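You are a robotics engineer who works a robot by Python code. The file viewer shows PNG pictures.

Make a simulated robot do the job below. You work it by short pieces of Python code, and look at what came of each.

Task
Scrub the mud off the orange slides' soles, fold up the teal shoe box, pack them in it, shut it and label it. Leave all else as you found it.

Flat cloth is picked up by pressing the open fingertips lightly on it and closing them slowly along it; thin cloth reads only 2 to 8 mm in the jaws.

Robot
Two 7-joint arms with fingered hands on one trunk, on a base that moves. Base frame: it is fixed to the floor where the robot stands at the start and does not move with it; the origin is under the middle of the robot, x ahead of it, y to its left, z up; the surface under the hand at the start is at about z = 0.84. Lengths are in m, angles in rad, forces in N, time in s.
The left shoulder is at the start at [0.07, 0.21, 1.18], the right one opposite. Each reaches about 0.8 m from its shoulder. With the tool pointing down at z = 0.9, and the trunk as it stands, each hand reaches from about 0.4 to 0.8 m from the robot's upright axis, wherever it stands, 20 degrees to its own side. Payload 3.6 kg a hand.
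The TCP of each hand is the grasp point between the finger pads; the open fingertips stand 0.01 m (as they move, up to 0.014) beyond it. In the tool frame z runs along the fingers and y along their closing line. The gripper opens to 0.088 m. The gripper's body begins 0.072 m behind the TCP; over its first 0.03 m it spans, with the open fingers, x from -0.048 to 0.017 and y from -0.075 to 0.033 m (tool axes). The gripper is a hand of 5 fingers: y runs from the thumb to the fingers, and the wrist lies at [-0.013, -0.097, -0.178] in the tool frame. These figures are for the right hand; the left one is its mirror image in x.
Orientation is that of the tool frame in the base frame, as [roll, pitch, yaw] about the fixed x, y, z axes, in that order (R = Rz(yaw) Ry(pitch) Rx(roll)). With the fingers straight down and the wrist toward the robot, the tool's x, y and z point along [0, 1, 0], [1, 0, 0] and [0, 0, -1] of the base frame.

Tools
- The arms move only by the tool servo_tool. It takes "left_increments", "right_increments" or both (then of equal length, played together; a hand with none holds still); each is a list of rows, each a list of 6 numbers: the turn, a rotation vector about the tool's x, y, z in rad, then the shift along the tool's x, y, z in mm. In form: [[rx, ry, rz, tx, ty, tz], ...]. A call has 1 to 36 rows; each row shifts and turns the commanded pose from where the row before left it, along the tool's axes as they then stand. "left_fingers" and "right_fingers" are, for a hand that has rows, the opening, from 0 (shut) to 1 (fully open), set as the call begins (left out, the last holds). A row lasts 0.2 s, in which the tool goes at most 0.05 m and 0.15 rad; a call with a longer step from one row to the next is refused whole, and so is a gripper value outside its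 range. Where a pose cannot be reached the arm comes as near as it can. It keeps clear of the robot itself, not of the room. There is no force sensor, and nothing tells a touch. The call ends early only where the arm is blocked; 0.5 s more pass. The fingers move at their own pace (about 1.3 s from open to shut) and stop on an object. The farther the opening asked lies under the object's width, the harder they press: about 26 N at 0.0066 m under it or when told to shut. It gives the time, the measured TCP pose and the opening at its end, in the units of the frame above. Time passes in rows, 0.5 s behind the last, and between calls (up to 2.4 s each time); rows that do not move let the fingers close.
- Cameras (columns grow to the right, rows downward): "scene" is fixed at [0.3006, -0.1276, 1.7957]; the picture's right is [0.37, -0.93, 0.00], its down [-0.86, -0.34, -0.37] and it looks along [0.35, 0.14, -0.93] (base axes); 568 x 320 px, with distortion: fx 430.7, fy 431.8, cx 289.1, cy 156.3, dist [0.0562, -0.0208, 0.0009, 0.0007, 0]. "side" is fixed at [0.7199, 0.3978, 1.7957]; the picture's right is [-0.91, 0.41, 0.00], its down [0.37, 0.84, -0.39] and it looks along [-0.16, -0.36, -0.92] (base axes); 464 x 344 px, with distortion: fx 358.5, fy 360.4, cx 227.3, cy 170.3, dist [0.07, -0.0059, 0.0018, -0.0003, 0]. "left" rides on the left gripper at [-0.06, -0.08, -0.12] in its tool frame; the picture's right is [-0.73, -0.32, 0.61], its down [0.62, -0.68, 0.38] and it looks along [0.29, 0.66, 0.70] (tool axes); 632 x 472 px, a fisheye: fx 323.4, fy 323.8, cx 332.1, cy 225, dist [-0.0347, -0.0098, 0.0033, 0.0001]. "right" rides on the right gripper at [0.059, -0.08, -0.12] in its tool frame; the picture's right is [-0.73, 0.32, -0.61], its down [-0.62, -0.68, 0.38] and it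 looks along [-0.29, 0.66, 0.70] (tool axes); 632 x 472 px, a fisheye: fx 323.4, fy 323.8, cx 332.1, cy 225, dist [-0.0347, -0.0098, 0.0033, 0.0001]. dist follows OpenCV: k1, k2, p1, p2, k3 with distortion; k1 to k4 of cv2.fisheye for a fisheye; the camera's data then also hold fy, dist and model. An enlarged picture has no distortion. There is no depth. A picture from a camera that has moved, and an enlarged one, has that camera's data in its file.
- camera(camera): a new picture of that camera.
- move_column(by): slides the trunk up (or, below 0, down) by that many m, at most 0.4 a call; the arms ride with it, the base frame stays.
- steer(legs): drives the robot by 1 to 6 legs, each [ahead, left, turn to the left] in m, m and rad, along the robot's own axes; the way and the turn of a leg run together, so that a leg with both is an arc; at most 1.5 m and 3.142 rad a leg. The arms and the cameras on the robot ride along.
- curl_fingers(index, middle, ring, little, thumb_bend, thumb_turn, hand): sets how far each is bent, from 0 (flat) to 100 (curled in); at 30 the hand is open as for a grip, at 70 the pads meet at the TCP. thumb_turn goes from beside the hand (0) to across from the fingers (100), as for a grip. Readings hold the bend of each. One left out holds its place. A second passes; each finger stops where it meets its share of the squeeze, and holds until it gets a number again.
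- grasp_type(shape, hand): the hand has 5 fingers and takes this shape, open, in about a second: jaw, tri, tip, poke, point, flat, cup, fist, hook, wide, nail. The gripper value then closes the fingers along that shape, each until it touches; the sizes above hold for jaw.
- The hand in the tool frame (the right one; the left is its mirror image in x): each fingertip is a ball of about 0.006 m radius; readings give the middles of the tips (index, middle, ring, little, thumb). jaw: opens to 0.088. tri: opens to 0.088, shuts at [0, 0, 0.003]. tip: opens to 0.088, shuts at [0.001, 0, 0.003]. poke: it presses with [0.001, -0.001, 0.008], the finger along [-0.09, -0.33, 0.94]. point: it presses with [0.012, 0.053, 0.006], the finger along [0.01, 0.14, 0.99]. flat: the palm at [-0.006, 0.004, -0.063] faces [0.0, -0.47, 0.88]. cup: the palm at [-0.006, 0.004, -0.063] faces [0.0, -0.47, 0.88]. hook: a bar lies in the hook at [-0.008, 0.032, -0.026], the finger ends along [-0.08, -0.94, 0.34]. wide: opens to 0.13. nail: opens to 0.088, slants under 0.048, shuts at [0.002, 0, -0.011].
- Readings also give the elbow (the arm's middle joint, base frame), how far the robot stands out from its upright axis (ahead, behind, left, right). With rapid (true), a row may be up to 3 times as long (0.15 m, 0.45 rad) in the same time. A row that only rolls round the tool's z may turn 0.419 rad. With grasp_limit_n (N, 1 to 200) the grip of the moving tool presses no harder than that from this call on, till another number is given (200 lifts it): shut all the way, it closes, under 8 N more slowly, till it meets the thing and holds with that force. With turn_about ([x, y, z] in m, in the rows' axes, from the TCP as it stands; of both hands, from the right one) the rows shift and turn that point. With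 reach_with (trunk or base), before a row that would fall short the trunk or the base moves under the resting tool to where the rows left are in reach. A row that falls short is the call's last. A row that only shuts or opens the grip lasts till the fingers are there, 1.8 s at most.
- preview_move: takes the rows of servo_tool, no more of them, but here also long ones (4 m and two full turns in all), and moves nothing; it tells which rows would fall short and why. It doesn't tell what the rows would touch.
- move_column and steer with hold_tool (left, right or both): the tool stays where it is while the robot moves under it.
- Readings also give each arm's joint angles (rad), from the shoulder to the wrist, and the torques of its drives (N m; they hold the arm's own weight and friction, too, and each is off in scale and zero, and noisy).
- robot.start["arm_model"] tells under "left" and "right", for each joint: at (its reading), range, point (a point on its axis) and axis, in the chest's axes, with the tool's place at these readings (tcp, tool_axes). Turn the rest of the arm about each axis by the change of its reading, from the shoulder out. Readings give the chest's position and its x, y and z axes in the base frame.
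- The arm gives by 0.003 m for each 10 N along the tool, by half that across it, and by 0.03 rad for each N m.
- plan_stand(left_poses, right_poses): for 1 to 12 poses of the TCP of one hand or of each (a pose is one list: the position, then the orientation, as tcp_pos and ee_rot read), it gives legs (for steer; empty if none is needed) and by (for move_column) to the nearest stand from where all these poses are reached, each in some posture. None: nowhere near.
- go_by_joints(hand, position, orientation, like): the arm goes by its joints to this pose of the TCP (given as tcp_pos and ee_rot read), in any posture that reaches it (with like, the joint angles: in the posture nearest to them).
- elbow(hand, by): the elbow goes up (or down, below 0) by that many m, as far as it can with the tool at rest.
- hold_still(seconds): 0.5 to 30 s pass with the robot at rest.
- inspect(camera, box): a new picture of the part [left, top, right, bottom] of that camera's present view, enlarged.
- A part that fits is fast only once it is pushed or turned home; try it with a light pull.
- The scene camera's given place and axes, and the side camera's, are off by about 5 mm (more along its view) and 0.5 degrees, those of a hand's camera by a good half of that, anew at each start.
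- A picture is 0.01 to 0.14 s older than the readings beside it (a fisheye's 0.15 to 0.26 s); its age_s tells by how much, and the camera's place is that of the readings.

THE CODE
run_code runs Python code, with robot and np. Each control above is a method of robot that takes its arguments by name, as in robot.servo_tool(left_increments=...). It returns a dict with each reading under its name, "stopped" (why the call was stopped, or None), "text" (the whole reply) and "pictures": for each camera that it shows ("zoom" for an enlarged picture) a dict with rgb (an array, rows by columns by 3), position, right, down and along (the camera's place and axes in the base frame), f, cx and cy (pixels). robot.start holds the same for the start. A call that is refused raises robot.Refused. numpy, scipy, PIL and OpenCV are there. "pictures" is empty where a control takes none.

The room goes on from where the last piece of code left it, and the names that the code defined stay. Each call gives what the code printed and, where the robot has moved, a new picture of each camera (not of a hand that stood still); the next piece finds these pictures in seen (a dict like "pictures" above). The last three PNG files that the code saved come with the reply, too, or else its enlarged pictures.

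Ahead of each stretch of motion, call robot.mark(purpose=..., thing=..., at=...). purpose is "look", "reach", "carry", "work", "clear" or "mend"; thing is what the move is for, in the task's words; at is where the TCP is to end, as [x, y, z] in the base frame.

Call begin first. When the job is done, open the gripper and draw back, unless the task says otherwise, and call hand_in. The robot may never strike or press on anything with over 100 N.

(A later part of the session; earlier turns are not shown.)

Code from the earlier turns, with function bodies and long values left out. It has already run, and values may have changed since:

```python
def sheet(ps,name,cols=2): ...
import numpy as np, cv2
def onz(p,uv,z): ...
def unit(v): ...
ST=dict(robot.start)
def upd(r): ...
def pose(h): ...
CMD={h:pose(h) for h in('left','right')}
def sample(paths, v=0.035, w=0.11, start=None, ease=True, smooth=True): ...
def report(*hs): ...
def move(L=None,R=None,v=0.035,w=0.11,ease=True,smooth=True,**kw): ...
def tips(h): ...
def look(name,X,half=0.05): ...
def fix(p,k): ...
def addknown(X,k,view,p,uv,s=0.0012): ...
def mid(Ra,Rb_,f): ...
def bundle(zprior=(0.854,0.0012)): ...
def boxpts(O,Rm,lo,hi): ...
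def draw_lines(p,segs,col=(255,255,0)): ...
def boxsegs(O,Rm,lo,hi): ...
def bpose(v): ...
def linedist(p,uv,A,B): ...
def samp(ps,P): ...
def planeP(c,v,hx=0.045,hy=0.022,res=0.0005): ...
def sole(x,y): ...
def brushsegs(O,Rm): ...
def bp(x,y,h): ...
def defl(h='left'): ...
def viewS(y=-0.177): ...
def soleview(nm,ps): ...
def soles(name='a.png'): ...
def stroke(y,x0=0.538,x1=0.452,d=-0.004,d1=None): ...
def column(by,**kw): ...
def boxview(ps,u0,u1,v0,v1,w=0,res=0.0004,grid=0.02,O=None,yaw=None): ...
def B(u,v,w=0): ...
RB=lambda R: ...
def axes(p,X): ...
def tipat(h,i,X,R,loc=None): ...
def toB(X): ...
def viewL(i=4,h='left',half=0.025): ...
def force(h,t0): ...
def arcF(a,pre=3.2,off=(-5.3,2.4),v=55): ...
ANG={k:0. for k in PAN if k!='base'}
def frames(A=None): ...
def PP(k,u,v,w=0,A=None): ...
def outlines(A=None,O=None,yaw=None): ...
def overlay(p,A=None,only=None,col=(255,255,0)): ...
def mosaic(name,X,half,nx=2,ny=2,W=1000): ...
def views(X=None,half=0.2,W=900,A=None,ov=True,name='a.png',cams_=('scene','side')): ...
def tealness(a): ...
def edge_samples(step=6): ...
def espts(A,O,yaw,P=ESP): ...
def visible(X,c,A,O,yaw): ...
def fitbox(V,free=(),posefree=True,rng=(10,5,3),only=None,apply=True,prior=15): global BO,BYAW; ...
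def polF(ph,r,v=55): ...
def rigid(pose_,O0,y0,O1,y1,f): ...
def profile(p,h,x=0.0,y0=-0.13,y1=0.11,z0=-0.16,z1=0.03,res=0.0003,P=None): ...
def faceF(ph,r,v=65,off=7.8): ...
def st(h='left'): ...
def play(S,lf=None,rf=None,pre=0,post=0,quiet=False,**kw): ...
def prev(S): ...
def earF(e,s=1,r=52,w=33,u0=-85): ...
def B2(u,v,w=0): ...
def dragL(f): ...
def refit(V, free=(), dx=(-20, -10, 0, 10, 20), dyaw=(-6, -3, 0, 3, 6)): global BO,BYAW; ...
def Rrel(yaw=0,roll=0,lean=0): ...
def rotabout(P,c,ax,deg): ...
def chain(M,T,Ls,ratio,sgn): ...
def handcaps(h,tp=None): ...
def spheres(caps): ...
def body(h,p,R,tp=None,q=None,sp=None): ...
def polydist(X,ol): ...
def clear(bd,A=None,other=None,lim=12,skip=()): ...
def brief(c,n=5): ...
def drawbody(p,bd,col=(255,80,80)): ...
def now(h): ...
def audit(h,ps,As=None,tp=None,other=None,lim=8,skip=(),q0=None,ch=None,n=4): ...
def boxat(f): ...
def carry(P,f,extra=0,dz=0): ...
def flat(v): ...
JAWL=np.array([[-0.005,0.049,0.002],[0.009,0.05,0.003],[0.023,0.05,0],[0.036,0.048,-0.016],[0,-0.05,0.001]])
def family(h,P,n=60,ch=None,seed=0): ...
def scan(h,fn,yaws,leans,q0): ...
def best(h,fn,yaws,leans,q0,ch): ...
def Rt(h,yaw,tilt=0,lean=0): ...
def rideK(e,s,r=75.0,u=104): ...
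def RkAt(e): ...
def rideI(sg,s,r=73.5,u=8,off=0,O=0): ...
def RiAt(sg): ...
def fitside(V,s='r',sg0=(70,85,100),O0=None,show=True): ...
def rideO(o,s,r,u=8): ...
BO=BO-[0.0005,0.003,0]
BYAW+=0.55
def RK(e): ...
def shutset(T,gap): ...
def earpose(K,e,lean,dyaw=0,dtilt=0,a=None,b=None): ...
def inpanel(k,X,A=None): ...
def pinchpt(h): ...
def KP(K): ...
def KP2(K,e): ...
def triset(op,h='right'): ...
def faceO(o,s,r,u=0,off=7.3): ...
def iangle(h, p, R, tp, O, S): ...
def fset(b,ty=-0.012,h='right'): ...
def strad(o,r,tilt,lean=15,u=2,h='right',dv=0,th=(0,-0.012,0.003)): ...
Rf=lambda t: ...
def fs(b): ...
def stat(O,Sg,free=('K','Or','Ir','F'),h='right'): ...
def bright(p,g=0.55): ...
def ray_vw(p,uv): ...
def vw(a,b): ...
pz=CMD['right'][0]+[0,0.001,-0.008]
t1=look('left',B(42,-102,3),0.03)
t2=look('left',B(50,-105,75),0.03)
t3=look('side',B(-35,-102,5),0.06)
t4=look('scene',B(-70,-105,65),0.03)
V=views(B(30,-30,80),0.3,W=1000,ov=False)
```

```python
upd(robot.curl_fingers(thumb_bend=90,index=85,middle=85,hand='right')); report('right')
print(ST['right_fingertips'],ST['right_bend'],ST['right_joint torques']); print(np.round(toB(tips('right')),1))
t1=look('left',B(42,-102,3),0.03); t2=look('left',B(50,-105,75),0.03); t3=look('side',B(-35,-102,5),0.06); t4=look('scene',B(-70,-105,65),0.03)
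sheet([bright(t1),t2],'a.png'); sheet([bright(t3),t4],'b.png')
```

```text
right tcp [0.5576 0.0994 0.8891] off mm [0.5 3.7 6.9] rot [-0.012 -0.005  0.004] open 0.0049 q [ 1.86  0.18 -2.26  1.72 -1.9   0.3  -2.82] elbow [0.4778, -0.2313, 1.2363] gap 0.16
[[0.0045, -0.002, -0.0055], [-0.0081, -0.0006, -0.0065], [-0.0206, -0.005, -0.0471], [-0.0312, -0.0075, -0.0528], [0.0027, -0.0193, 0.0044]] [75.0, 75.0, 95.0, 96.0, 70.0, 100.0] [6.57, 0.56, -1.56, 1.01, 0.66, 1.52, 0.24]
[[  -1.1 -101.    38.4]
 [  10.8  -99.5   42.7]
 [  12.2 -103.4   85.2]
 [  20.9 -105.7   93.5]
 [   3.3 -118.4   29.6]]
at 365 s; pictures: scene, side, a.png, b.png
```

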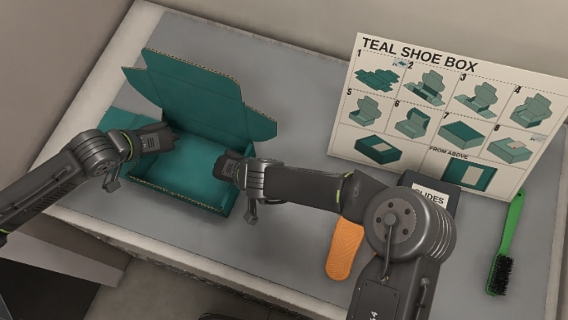

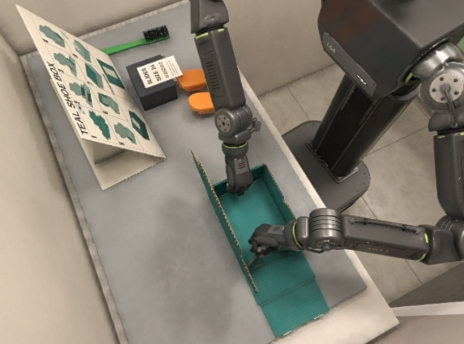

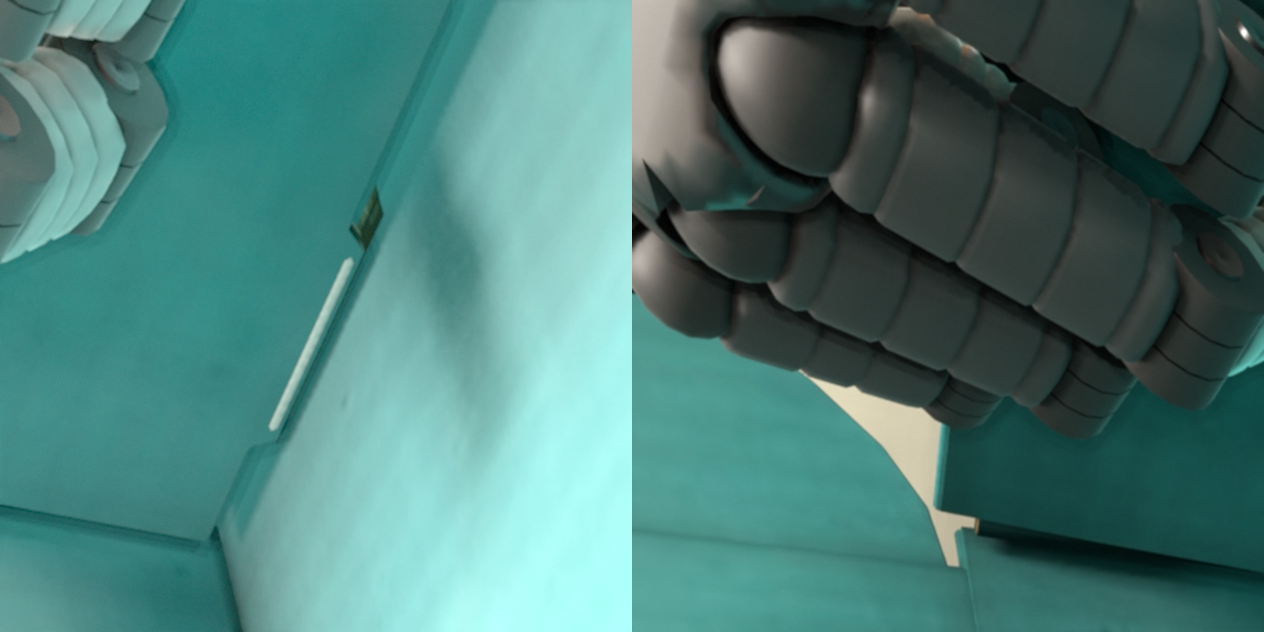

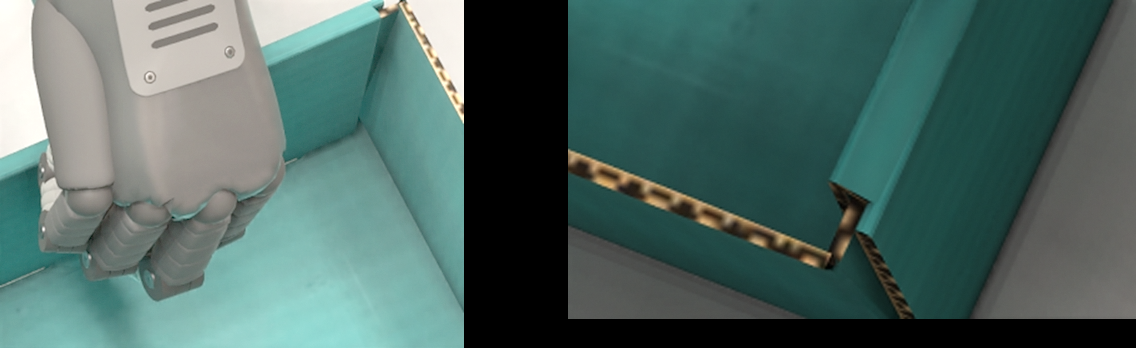

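```python
pz=CMD['right'][0]+[0,-0.001,-0.008]
move(R=[(pz,CMD['right'][1])],v=0.003)
print(ST['right_fingertips'],ST['right_bend'],ST['right_joint torques']); print(np.round(toB(tips('right')),1))
t1=look('left',B(42,-102,3),0.03); t2=look('left',B(50,-105,75),0.03); t3=look('side',B(-35,-102,5),0.06); t4=look('scene',B(-70,-105,65),0.03)
sheet([bright(t1),t2],'a.png'); sheet([bright(t3),t4],'b.png')
```

```text
right tcp [0.5582 0.0992 0.8881] off mm [ 1.1  4.5 13.9] rot [-0.016 -0.008  0.005] open 0.004 q [ 1.86  0.18 -2.27  1.71 -1.91  0.3  -2.81] elbow [0.4814, -0.2284, 1.2363] gap 0.15
[[0.0051, -0.0033, -0.0055], [-0.0081, -0.0026, -0.0077], [-0.0216, -0.0038, -0.0471], [-0.0312, -0.0075, -0.0528], [0.0027, -0.0193, 0.0044]] [76.0, 76.0, 96.0, 96.0, 69.0, 100.0] [-0.07, -0.64, -6.19, 3.89, 1.34, 2.42, 0.21]
[[  -1.  -102.5   37.3]
 [  11.1 -101.6   42.9]
 [  13.6 -102.2   84.5]
 [  21.3 -105.7   92.6]
 [   4.  -118.6   28.6]]
at 366 s; pictures: scene, side, a.png, b.png
```

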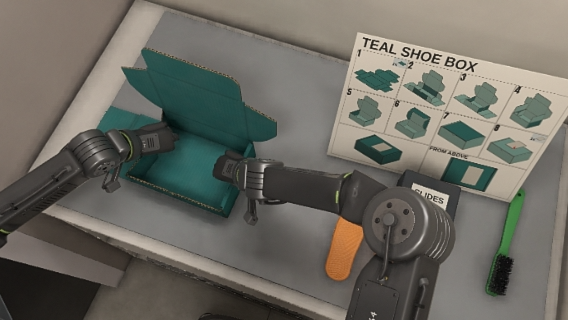

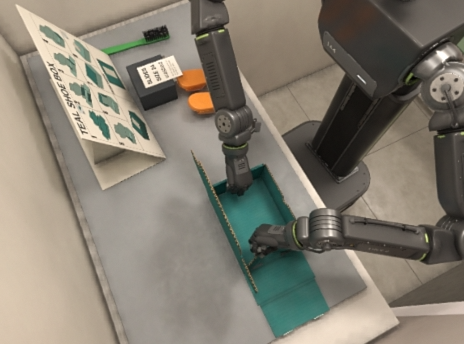

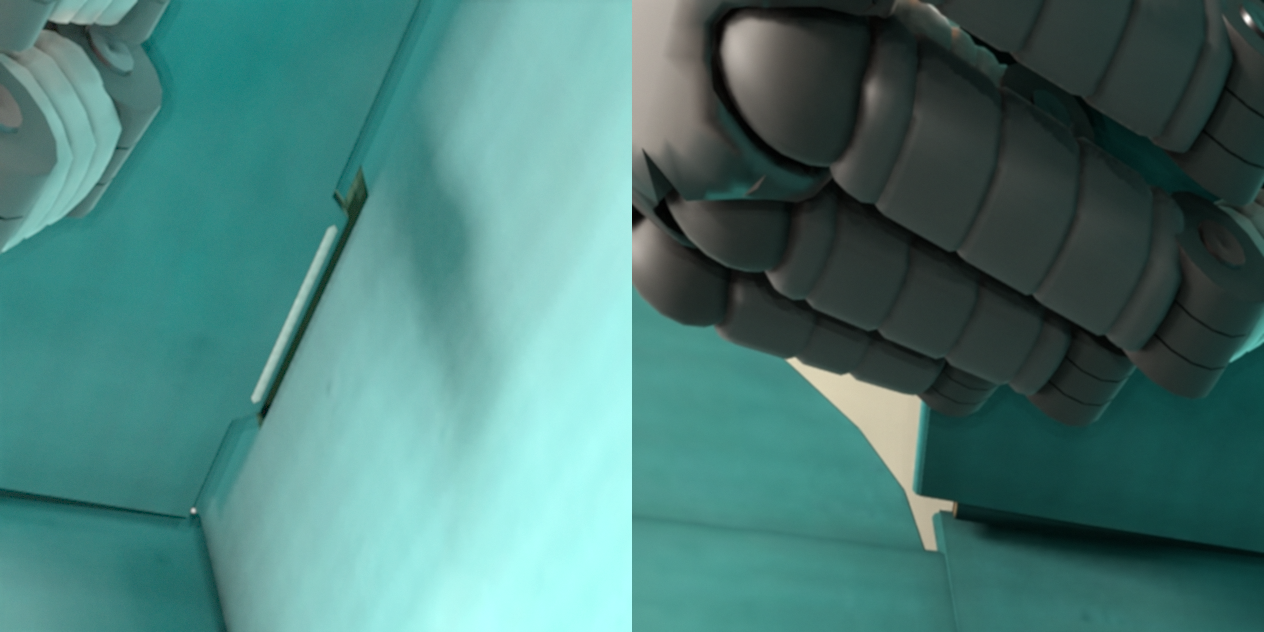

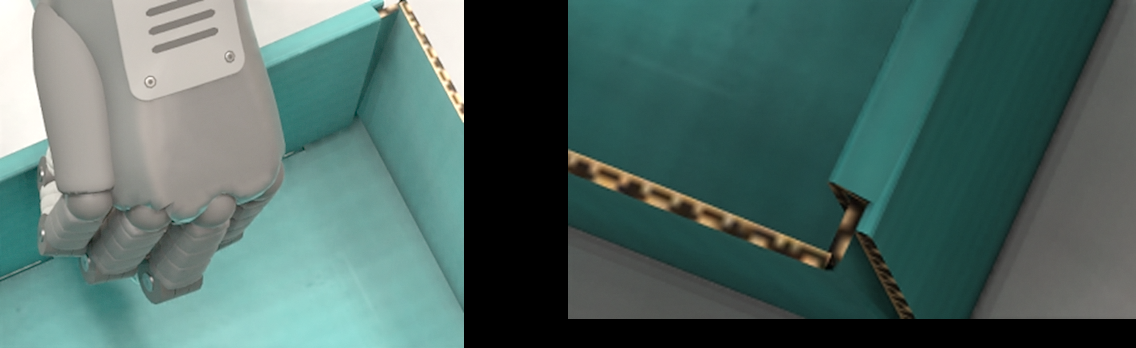

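```python
upd(robot.curl_fingers(ring=86,little=84,index=85,middle=85,hand='right')); report('right')
def chk():
    global t1,t2,t3,t4
    print(ST['right_fingertips'],ST['right_bend'],ST['right_joint torques']); print(np.round(toB(tips('right')),1))
    t1=look('left',B(42,-102,3),0.03); t2=look('left',B(50,-105,75),0.03); t3=look('side',B(-35,-102,5),0.06); t4=look('scene',B(-70,-105,65),0.03)
    sheet([bright(t1),t2],'a.png'); sheet([bright(t3),t4],'b.png')
chk()
```

```text
right tcp [0.5582 0.0978 0.887 ] off mm [ 1.1  3.1 12.8] rot [-0.016 -0.011  0.003] open 0.0043 q [ 1.85  0.18 -2.26  1.71 -1.93  0.3  -2.8 ] elbow [0.4795, -0.2307, 1.2333] gap 0.15
[[0.0051, -0.0026, -0.0069], [-0.0092, -0.002, -0.0084], [-0.0222, -0.0014, -0.0376], [-0.0301, -0.0069, -0.046], [0.001, -0.0188, 0.004]] [76.0, 76.0, 88.0, 91.0, 69.0, 100.0] [0.59, -0.12, -4.17, 3.27, 1.32, 2.06, 0.43]
[[  -1.5 -103.1   37.5]
 [  11.9 -102.4   42.8]
 [  16.5 -101.3   74.4]
 [  21.9 -106.6   84.7]
 [   5.5 -119.5   28.4]]
at 367 s; pictures: scene, side, a.png, b.png
```

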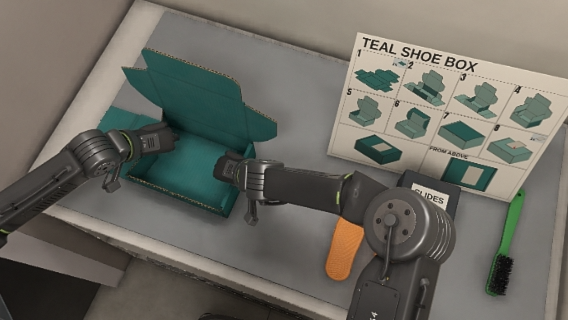

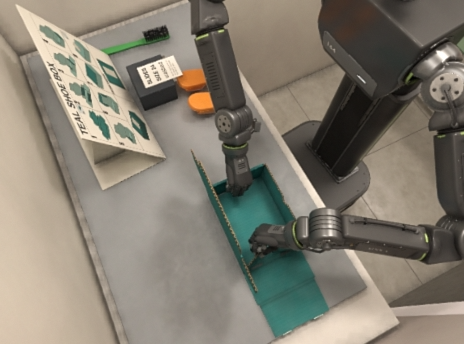

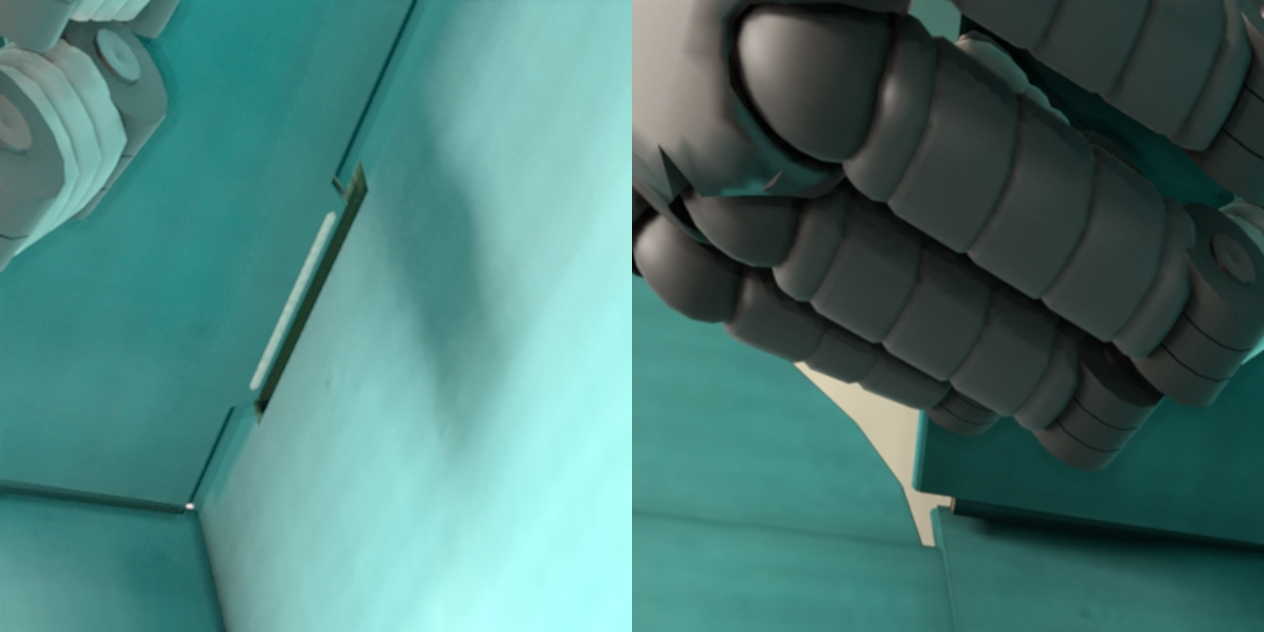

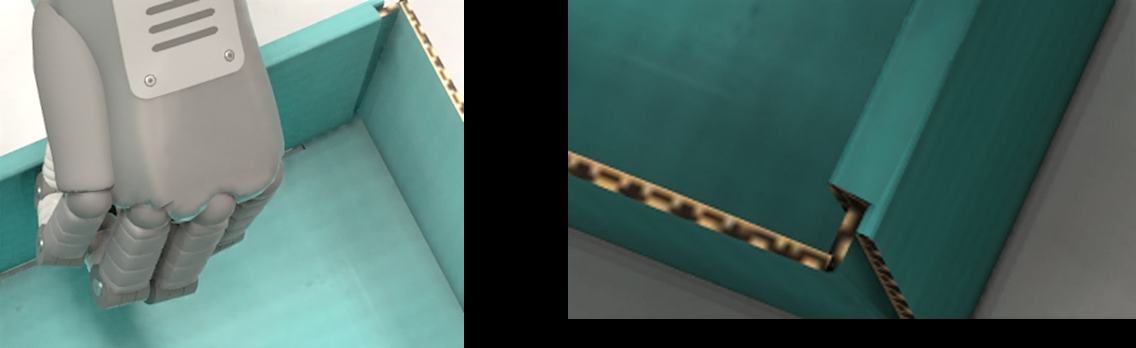

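```python
upd(robot.curl_fingers(ring=97,hand='right'))
c=pinchpt('right')+ (CMD['right'][0]-pose('right')[0])
ax_u=unit(B(1,0,0)-B(0,0,0)); ax_v=unit(B(0,1,0)-B(0,0,0))
P=rotabout(rotabout(CMD['right'],c,ax_u,5),c,ax_v,4)
print('little tip moves',(P[0]+P[1]@np.array(ST['right_fingertips'][3])-CMD['right'][0]-CMD['right'][1]@np.array(ST['right_fingertips'][3]))*1e3)
S=sample({'right':[P]},v=0.003,w=0.03)
if prev(S):
    play(S); chk()
```

```text
little tip moves [ 3.4575 -4.2879 -1.1527]
5 rows; every row is in reach
right tcp [0.5556 0.0985 0.8834] off mm [-1.4  3.6  8.1] rot [-0.049 -0.015  0.015] open 0.0073 q [ 1.89  0.16 -2.35  1.7  -1.75  0.15 -2.9 ] elbow [0.4755, -0.225, 1.2435] gap 0.15
[[0.0048, -0.0078, -0.0105], [-0.0082, -0.0059, -0.0125], [-0.0212, -0.0061, -0.0428], [-0.0292, -0.0096, -0.0483], [-0.0004, -0.0238, 0.004]] [79.0, 79.0, 93.0, 94.0, 70.0, 100.0] [4.16, 1.6, -5.08, 1.96, 1.14, 2.24, 0.64]
[[  -4.1 -108.1   37.6]
 [   8.2 -106.3   42.3]
 [  14.8 -107.6   74.6]
 [  21.5 -111.3   81.5]
 [   4.2 -123.5   23.9]]
at 371 s; pictures: scene, right, side, a.png, b.png
```

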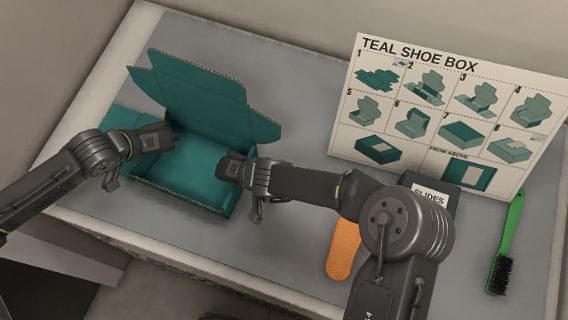

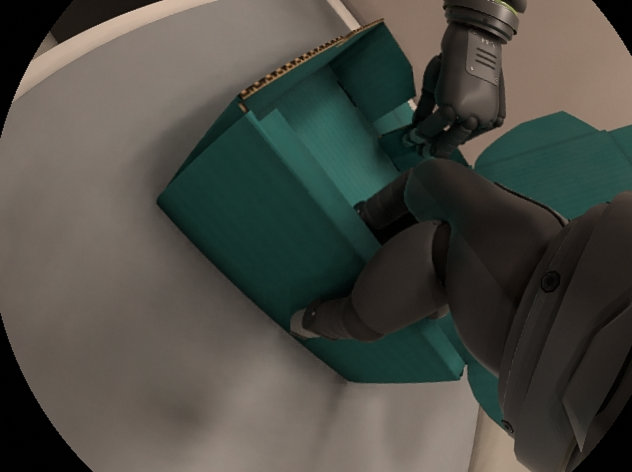

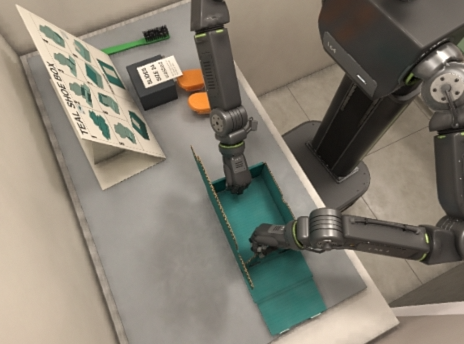

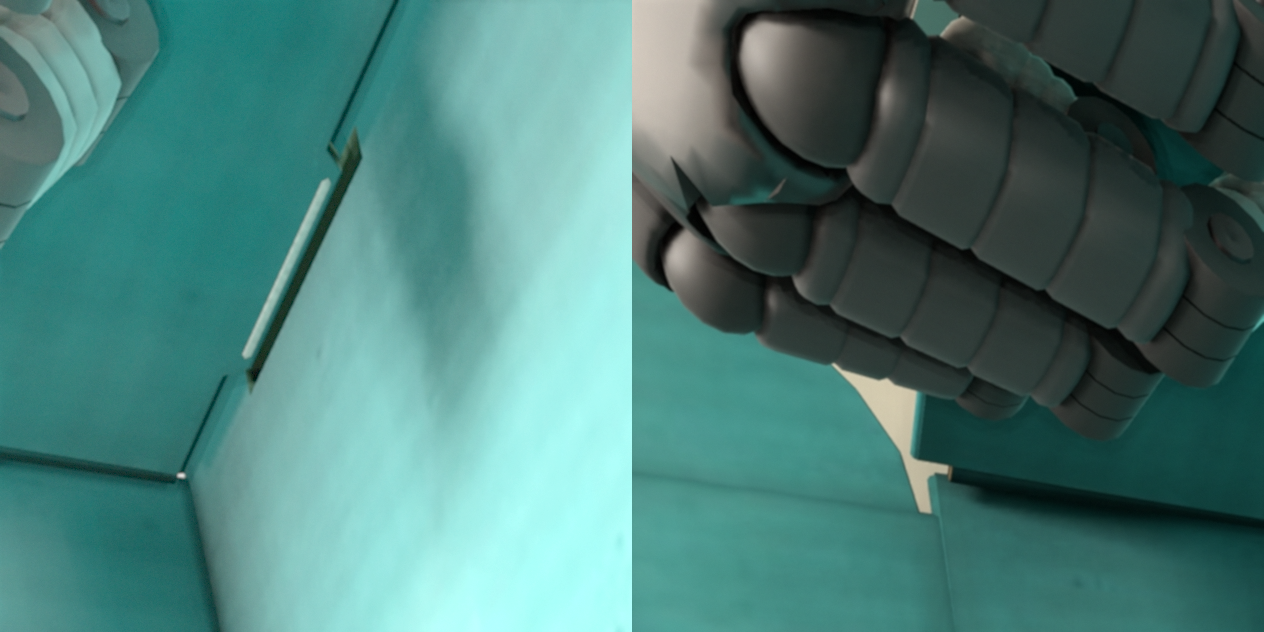

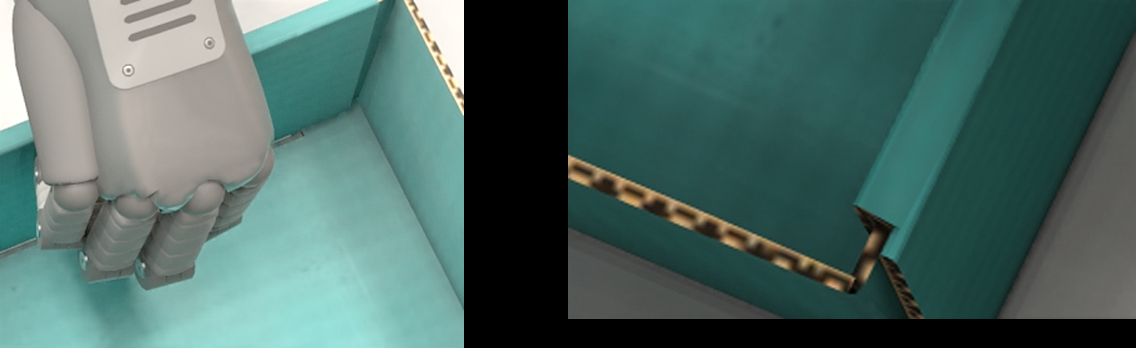

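```python
V=views(B(30,0,60),0.3,W=1000,ov=False); ANG['Sr']=66; ANG['Ir']=113.5
fitbox(V,free=['K','Or','F','Ol','D'],rng=(10,5,2.5)); print(BO,BYAW)
sheet([overlay(p) for p in V],'a.png'); report(); print(np.round(toB(tips('right')),1)); print(np.round(toB(tips('left')),1))
sheet([look('right',B(0,-113,0),0.1),look('left',B(0,113,0),0.1)],'b.png')
```

```text
fit shift [ 0.55 -5.76 -1.48] {'K': (87.4, '0/0'), 'Or': (89.1, '24/24'), 'F': (86.7, '29/32'), 'Ol': (3.0, '35/41'), 'D': (0.0, '0/0')} inl 319/412
[0.5525 0.1926 0.8548] -0.9246075175240211
left tcp [0.579  0.2846 0.9007] off mm [ 1.  -0.7  5.2] rot [-0.002 -0.009 -0.001] open 0.0002 q [ 0.64  1.03 -0.76  1.95  0.99 -0.89 -0.67] elbow [0.1943, 0.4435, 1.0401] gap 0.02
right tcp [0.5556 0.0985 0.8834] off mm [-1.4  3.6  8.1] rot [-0.049 -0.015  0.015] open 0.0073 q [ 1.89  0.16 -2.35  1.7  -1.75  0.15 -2.9 ] elbow [0.4755, -0.225, 1.2435] gap 0.15
[[  -1.9 -102.4   37.6]
 [  10.3 -100.3   42.3]
 [  16.9 -101.4   74.6]
 [  23.7 -105.    81.5]
 [   6.7 -117.6   23.9]]
[[ 23.   88.6  39.2]
 [ 32.   91.   47.2]
 [ 13.6  86.2 102.8]
 [ 17.8  88.5 112.4]
 [ 23.8  97.9  43.8]]
at 371 s; pictures: a.png, b.png
```

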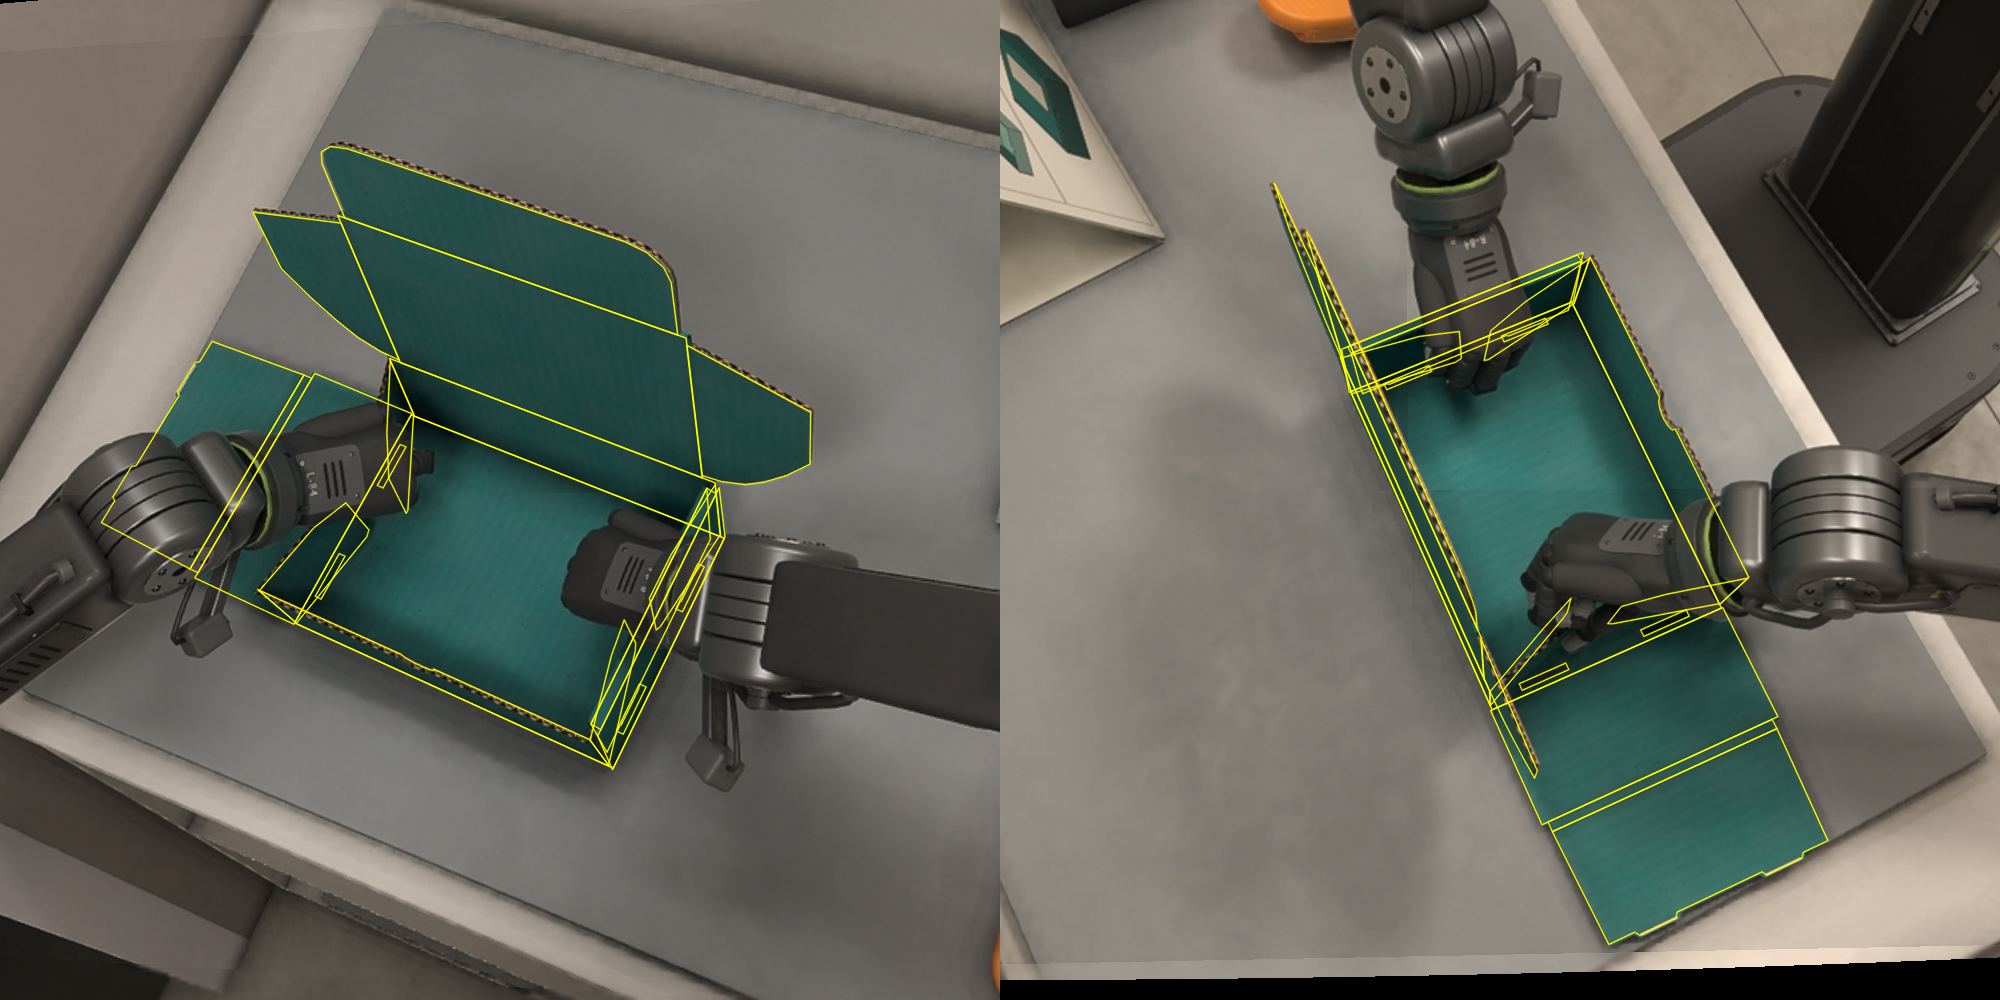

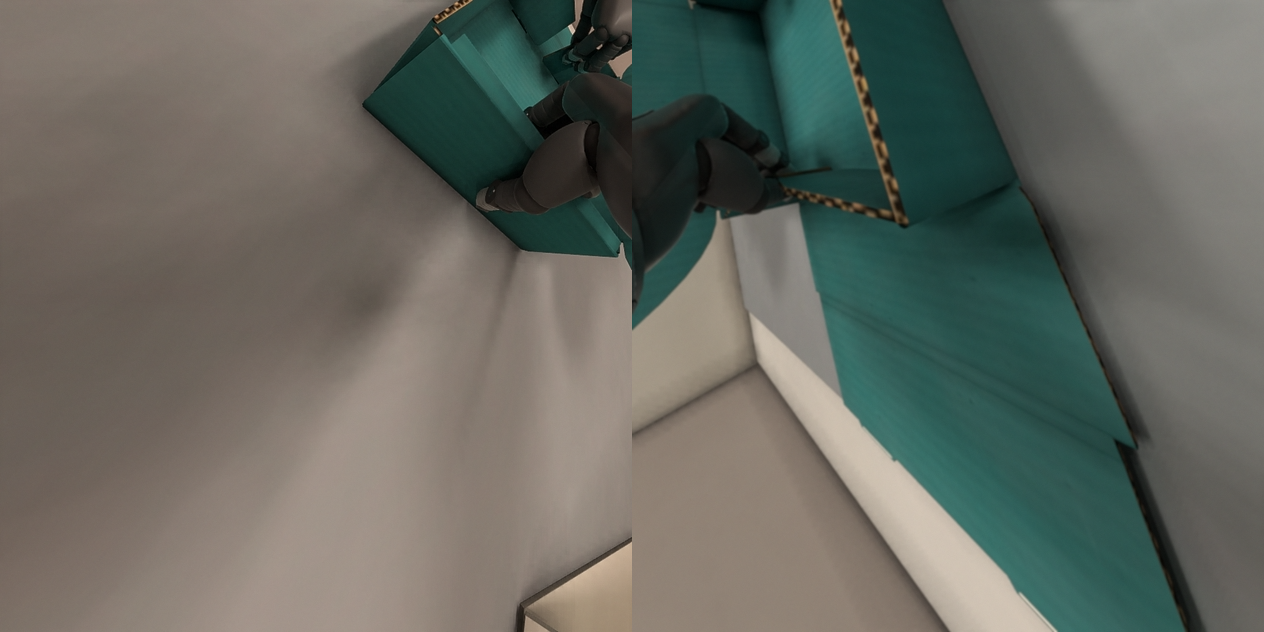

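```python
JAWR=JAWL*[-1,1,1]
def jawset(op,h='right'):
    T=(JAWR if h=='right' else JAWL).copy(); y=0.006+0.044*op; T[:3,1]=y; T[3,1]=y+0.002-0.003*op; T[4,1]=-y; T[[0,1,4],2]=0.003; T[3,2]=-0.01-0.006*op; return T
ANG['Ol']=0
def jw(w,v=-110.5,u=12,tilt=0,lean=14,h='right'): return tipat(h,0,B(u,v,w),Rt(h,90 if h=='right' else -90,tilt,lean),[0,0,0])
seq=[(jw(42,-100),1.0,{'Or':85,'Sr':40,'Ir':100}),(jw(36,-109),0.6,{'Or':87,'Sr':45,'Ir':110}),(jw(25),0.35,{'Or':90,'Sr':55,'Ir':112}),(jw(24),0.08,{'Or':90,'Sr':66,'Ir':114}),(jw(17),0.08,{'Or':90,'Sr':66,'Ir':114})]
audit('right',[s[0] for s in seq],[s[2] for s in seq],tp={i:jawset(s[1]) for i,s in enumerate(seq)},other=now('left'),lim=14,n=14)
print(np.round(toB(pose('right')[0]),1),np.round(toB(CMD['right'][0]),1))
```

```text
0 [  11. -100.   42.] e0.000 m0.16 [-1.8  0.1 -2.7] thumb0/Sr:-1.8 thumb0/Or:-0.3 thumb0/Ir:0 thumb1/Sr:1.1 thumb1/Or:1.3 thumb2/Or:3.5 thumb2/Sr:3.7 thumb1/Ir:4.2 index3/Ir:8.2 thumb2/Ir:10 middle3/Ir:10.2
1 [  11. -109.   36.] e0.000 m0.17 [-1.9  0.2 -2.7] index3/Ir:0.5 middle3/Ir:2.1 ring3/Ir:5 thumb0/Or:5.3 thumb0/Sr:5.4 thumb1/Sr:9.2 thumb1/Or:9.3 thumb0/Ir:9.3 index2/Ir:12.8 little3/Ir:12.9 thumb1/Ir:13.2 palm/Ir:13.8
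2 [  11. -110.   25.] e0.000 m0.18 [-2.   0.2 -2.7] index3/Ir:-3.6 middle3/Ir:-2.8 ring3/Ir:-1.4 palm/Ir:2.1 palm/Sr:2.7 little3/Ir:2.9 thumb0/Or:5 thumb0/Sr:5.1 index3/ker:7.1 index1/fer:7.3 index2/Ir:8.4 middle3/ker:8.6 index3/fer:8.9 thumb1/Or:8.9
3 [  11. -110.   24.] e0.000 m0.18 [-2.   0.2 -2.7] index3/ker:-4.7 middle3/ker:-3.2 middle3/Ir:-2.3 index3/Ir:-2.3 ring3/Ir:-2.3 thumb3/Or:-2.1 ring3/ker:-1.8 little3/Ir:-0.6 little3/ker:1 palm/Ir:2 palm/Sr:2.2 thumb0/Or:2.8 index1/fer:3.3 thumb0/Sr:3.6
4 [  11. -110.   17.] e0.000 m0.19 [-2.   0.2 -2.7] index3/ker:-4.7 palm/Sr:-3.6 middle3/ker:-3.2 palm/Ir:-3.2 middle3/Ir:-2.3 index3/Ir:-2.3 ring3/Ir:-2.3 thumb3/Or:-2.1 ring3/ker:-1.8 little3/Ir:-0.6 little3/ker:1 index1/fer:1.4 thumb0/Or:1.9 thumb0/Sr:2.7
[  4.7 -94.   28.6] [  6.1 -97.6  20.5]
at 371 s; pictures: none, as the robot has not moved
```

```python
robot.mark(purpose='mend',thing='shoe box: right inner wall (deeper grip, palm on its top)',at=list(map(float,jw(21)[0])))
upd(robot.curl_fingers(index=55,middle=55,thumb_bend=58,hand='right'))
print(ST['right_fingertips'],ST['right_bend']); report('right')
S=sample({'right':[jw(40,-96,8,2,13),jw(63,-99,12)]},v=0.012)
if prev(S):
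    play(S)
    upd(robot.grasp_type(shape='jaw',hand='right'))
    print(ST['right_fingertips'],ST['right_bend']); print(np.round(toB(tips('right')),1))
    V=views(B(30,0,60),0.3,W=1000,ov=False); ANG.update(Or=82,Sr=38,Ir=90)
    fitbox(V,free=['K','Or','Ir','F','D'],rng=(16,10,5,2.5)); print(BO,BYAW)
    sheet([overlay(p) for p in V],'a.png'); sheet([look('left',B(0,-90,40),0.09),look('right',B(-60,-110,70),0.05)],'b.png')
```

```text
[[0.007, 0.0221, 0.0028], [-0.0095, 0.0237, 0.0022], [-0.0212, -0.0061, -0.0428], [-0.0298, -0.0094, -0.0444], [0.0002, -0.0374, 0.0013]] [56.0, 56.0, 93.0, 91.0, 47.0, 99.0]
right tcp [0.557  0.0986 0.8803] off mm [0.  3.7 5. ] rot [-0.013 -0.005  0.015] open 0.044 q [ 1.85  0.2  -2.33  1.7  -1.8   0.14 -2.88] elbow [0.4817, -0.2358, 1.2311] gap 0.14
5 rows; every row is in reach
right tcp [0.5626 0.0944 0.9204] off mm [0.2 0.5 3.1] rot [-0.002  0.005 -0.   ] open 0.0444 q [ 1.91  0.22 -2.23  1.74 -1.71  0.32 -2.95] elbow [0.4753, -0.2445, 1.2548] gap 0.19
[[0.0061, 0.0485, 0.0026], [-0.0085, 0.0491, 0.003], [-0.0252, 0.0449, 0.0019], [-0.037, 0.0412, -0.0125], [-0.0003, -0.0498, 0.0015]] [31.0, 31.0, 35.0, 40.0, 30.0, 98.0]
[[   6.5  -49.8   61.2]
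 [  20.8  -49.2   64.3]
 [  36.8  -53.4   69.3]
 [  44.8  -57.1   86.1]
 [  12.5 -148.1   64. ]]
fit shift [ 2.73 -0.97  3.93] {'K': (85.1, '0/0'), 'Or': (94.1, '4/7'), 'Ir': (90.8, '16/31'), 'F': (87.8, '20/47'), 'D': (3.7, '0/0')} inl 167/276
[0.5552 0.1916 0.8548] 3.0051563342371077
at 376 s; pictures: scene, right, left, side, a.png, b.png
```

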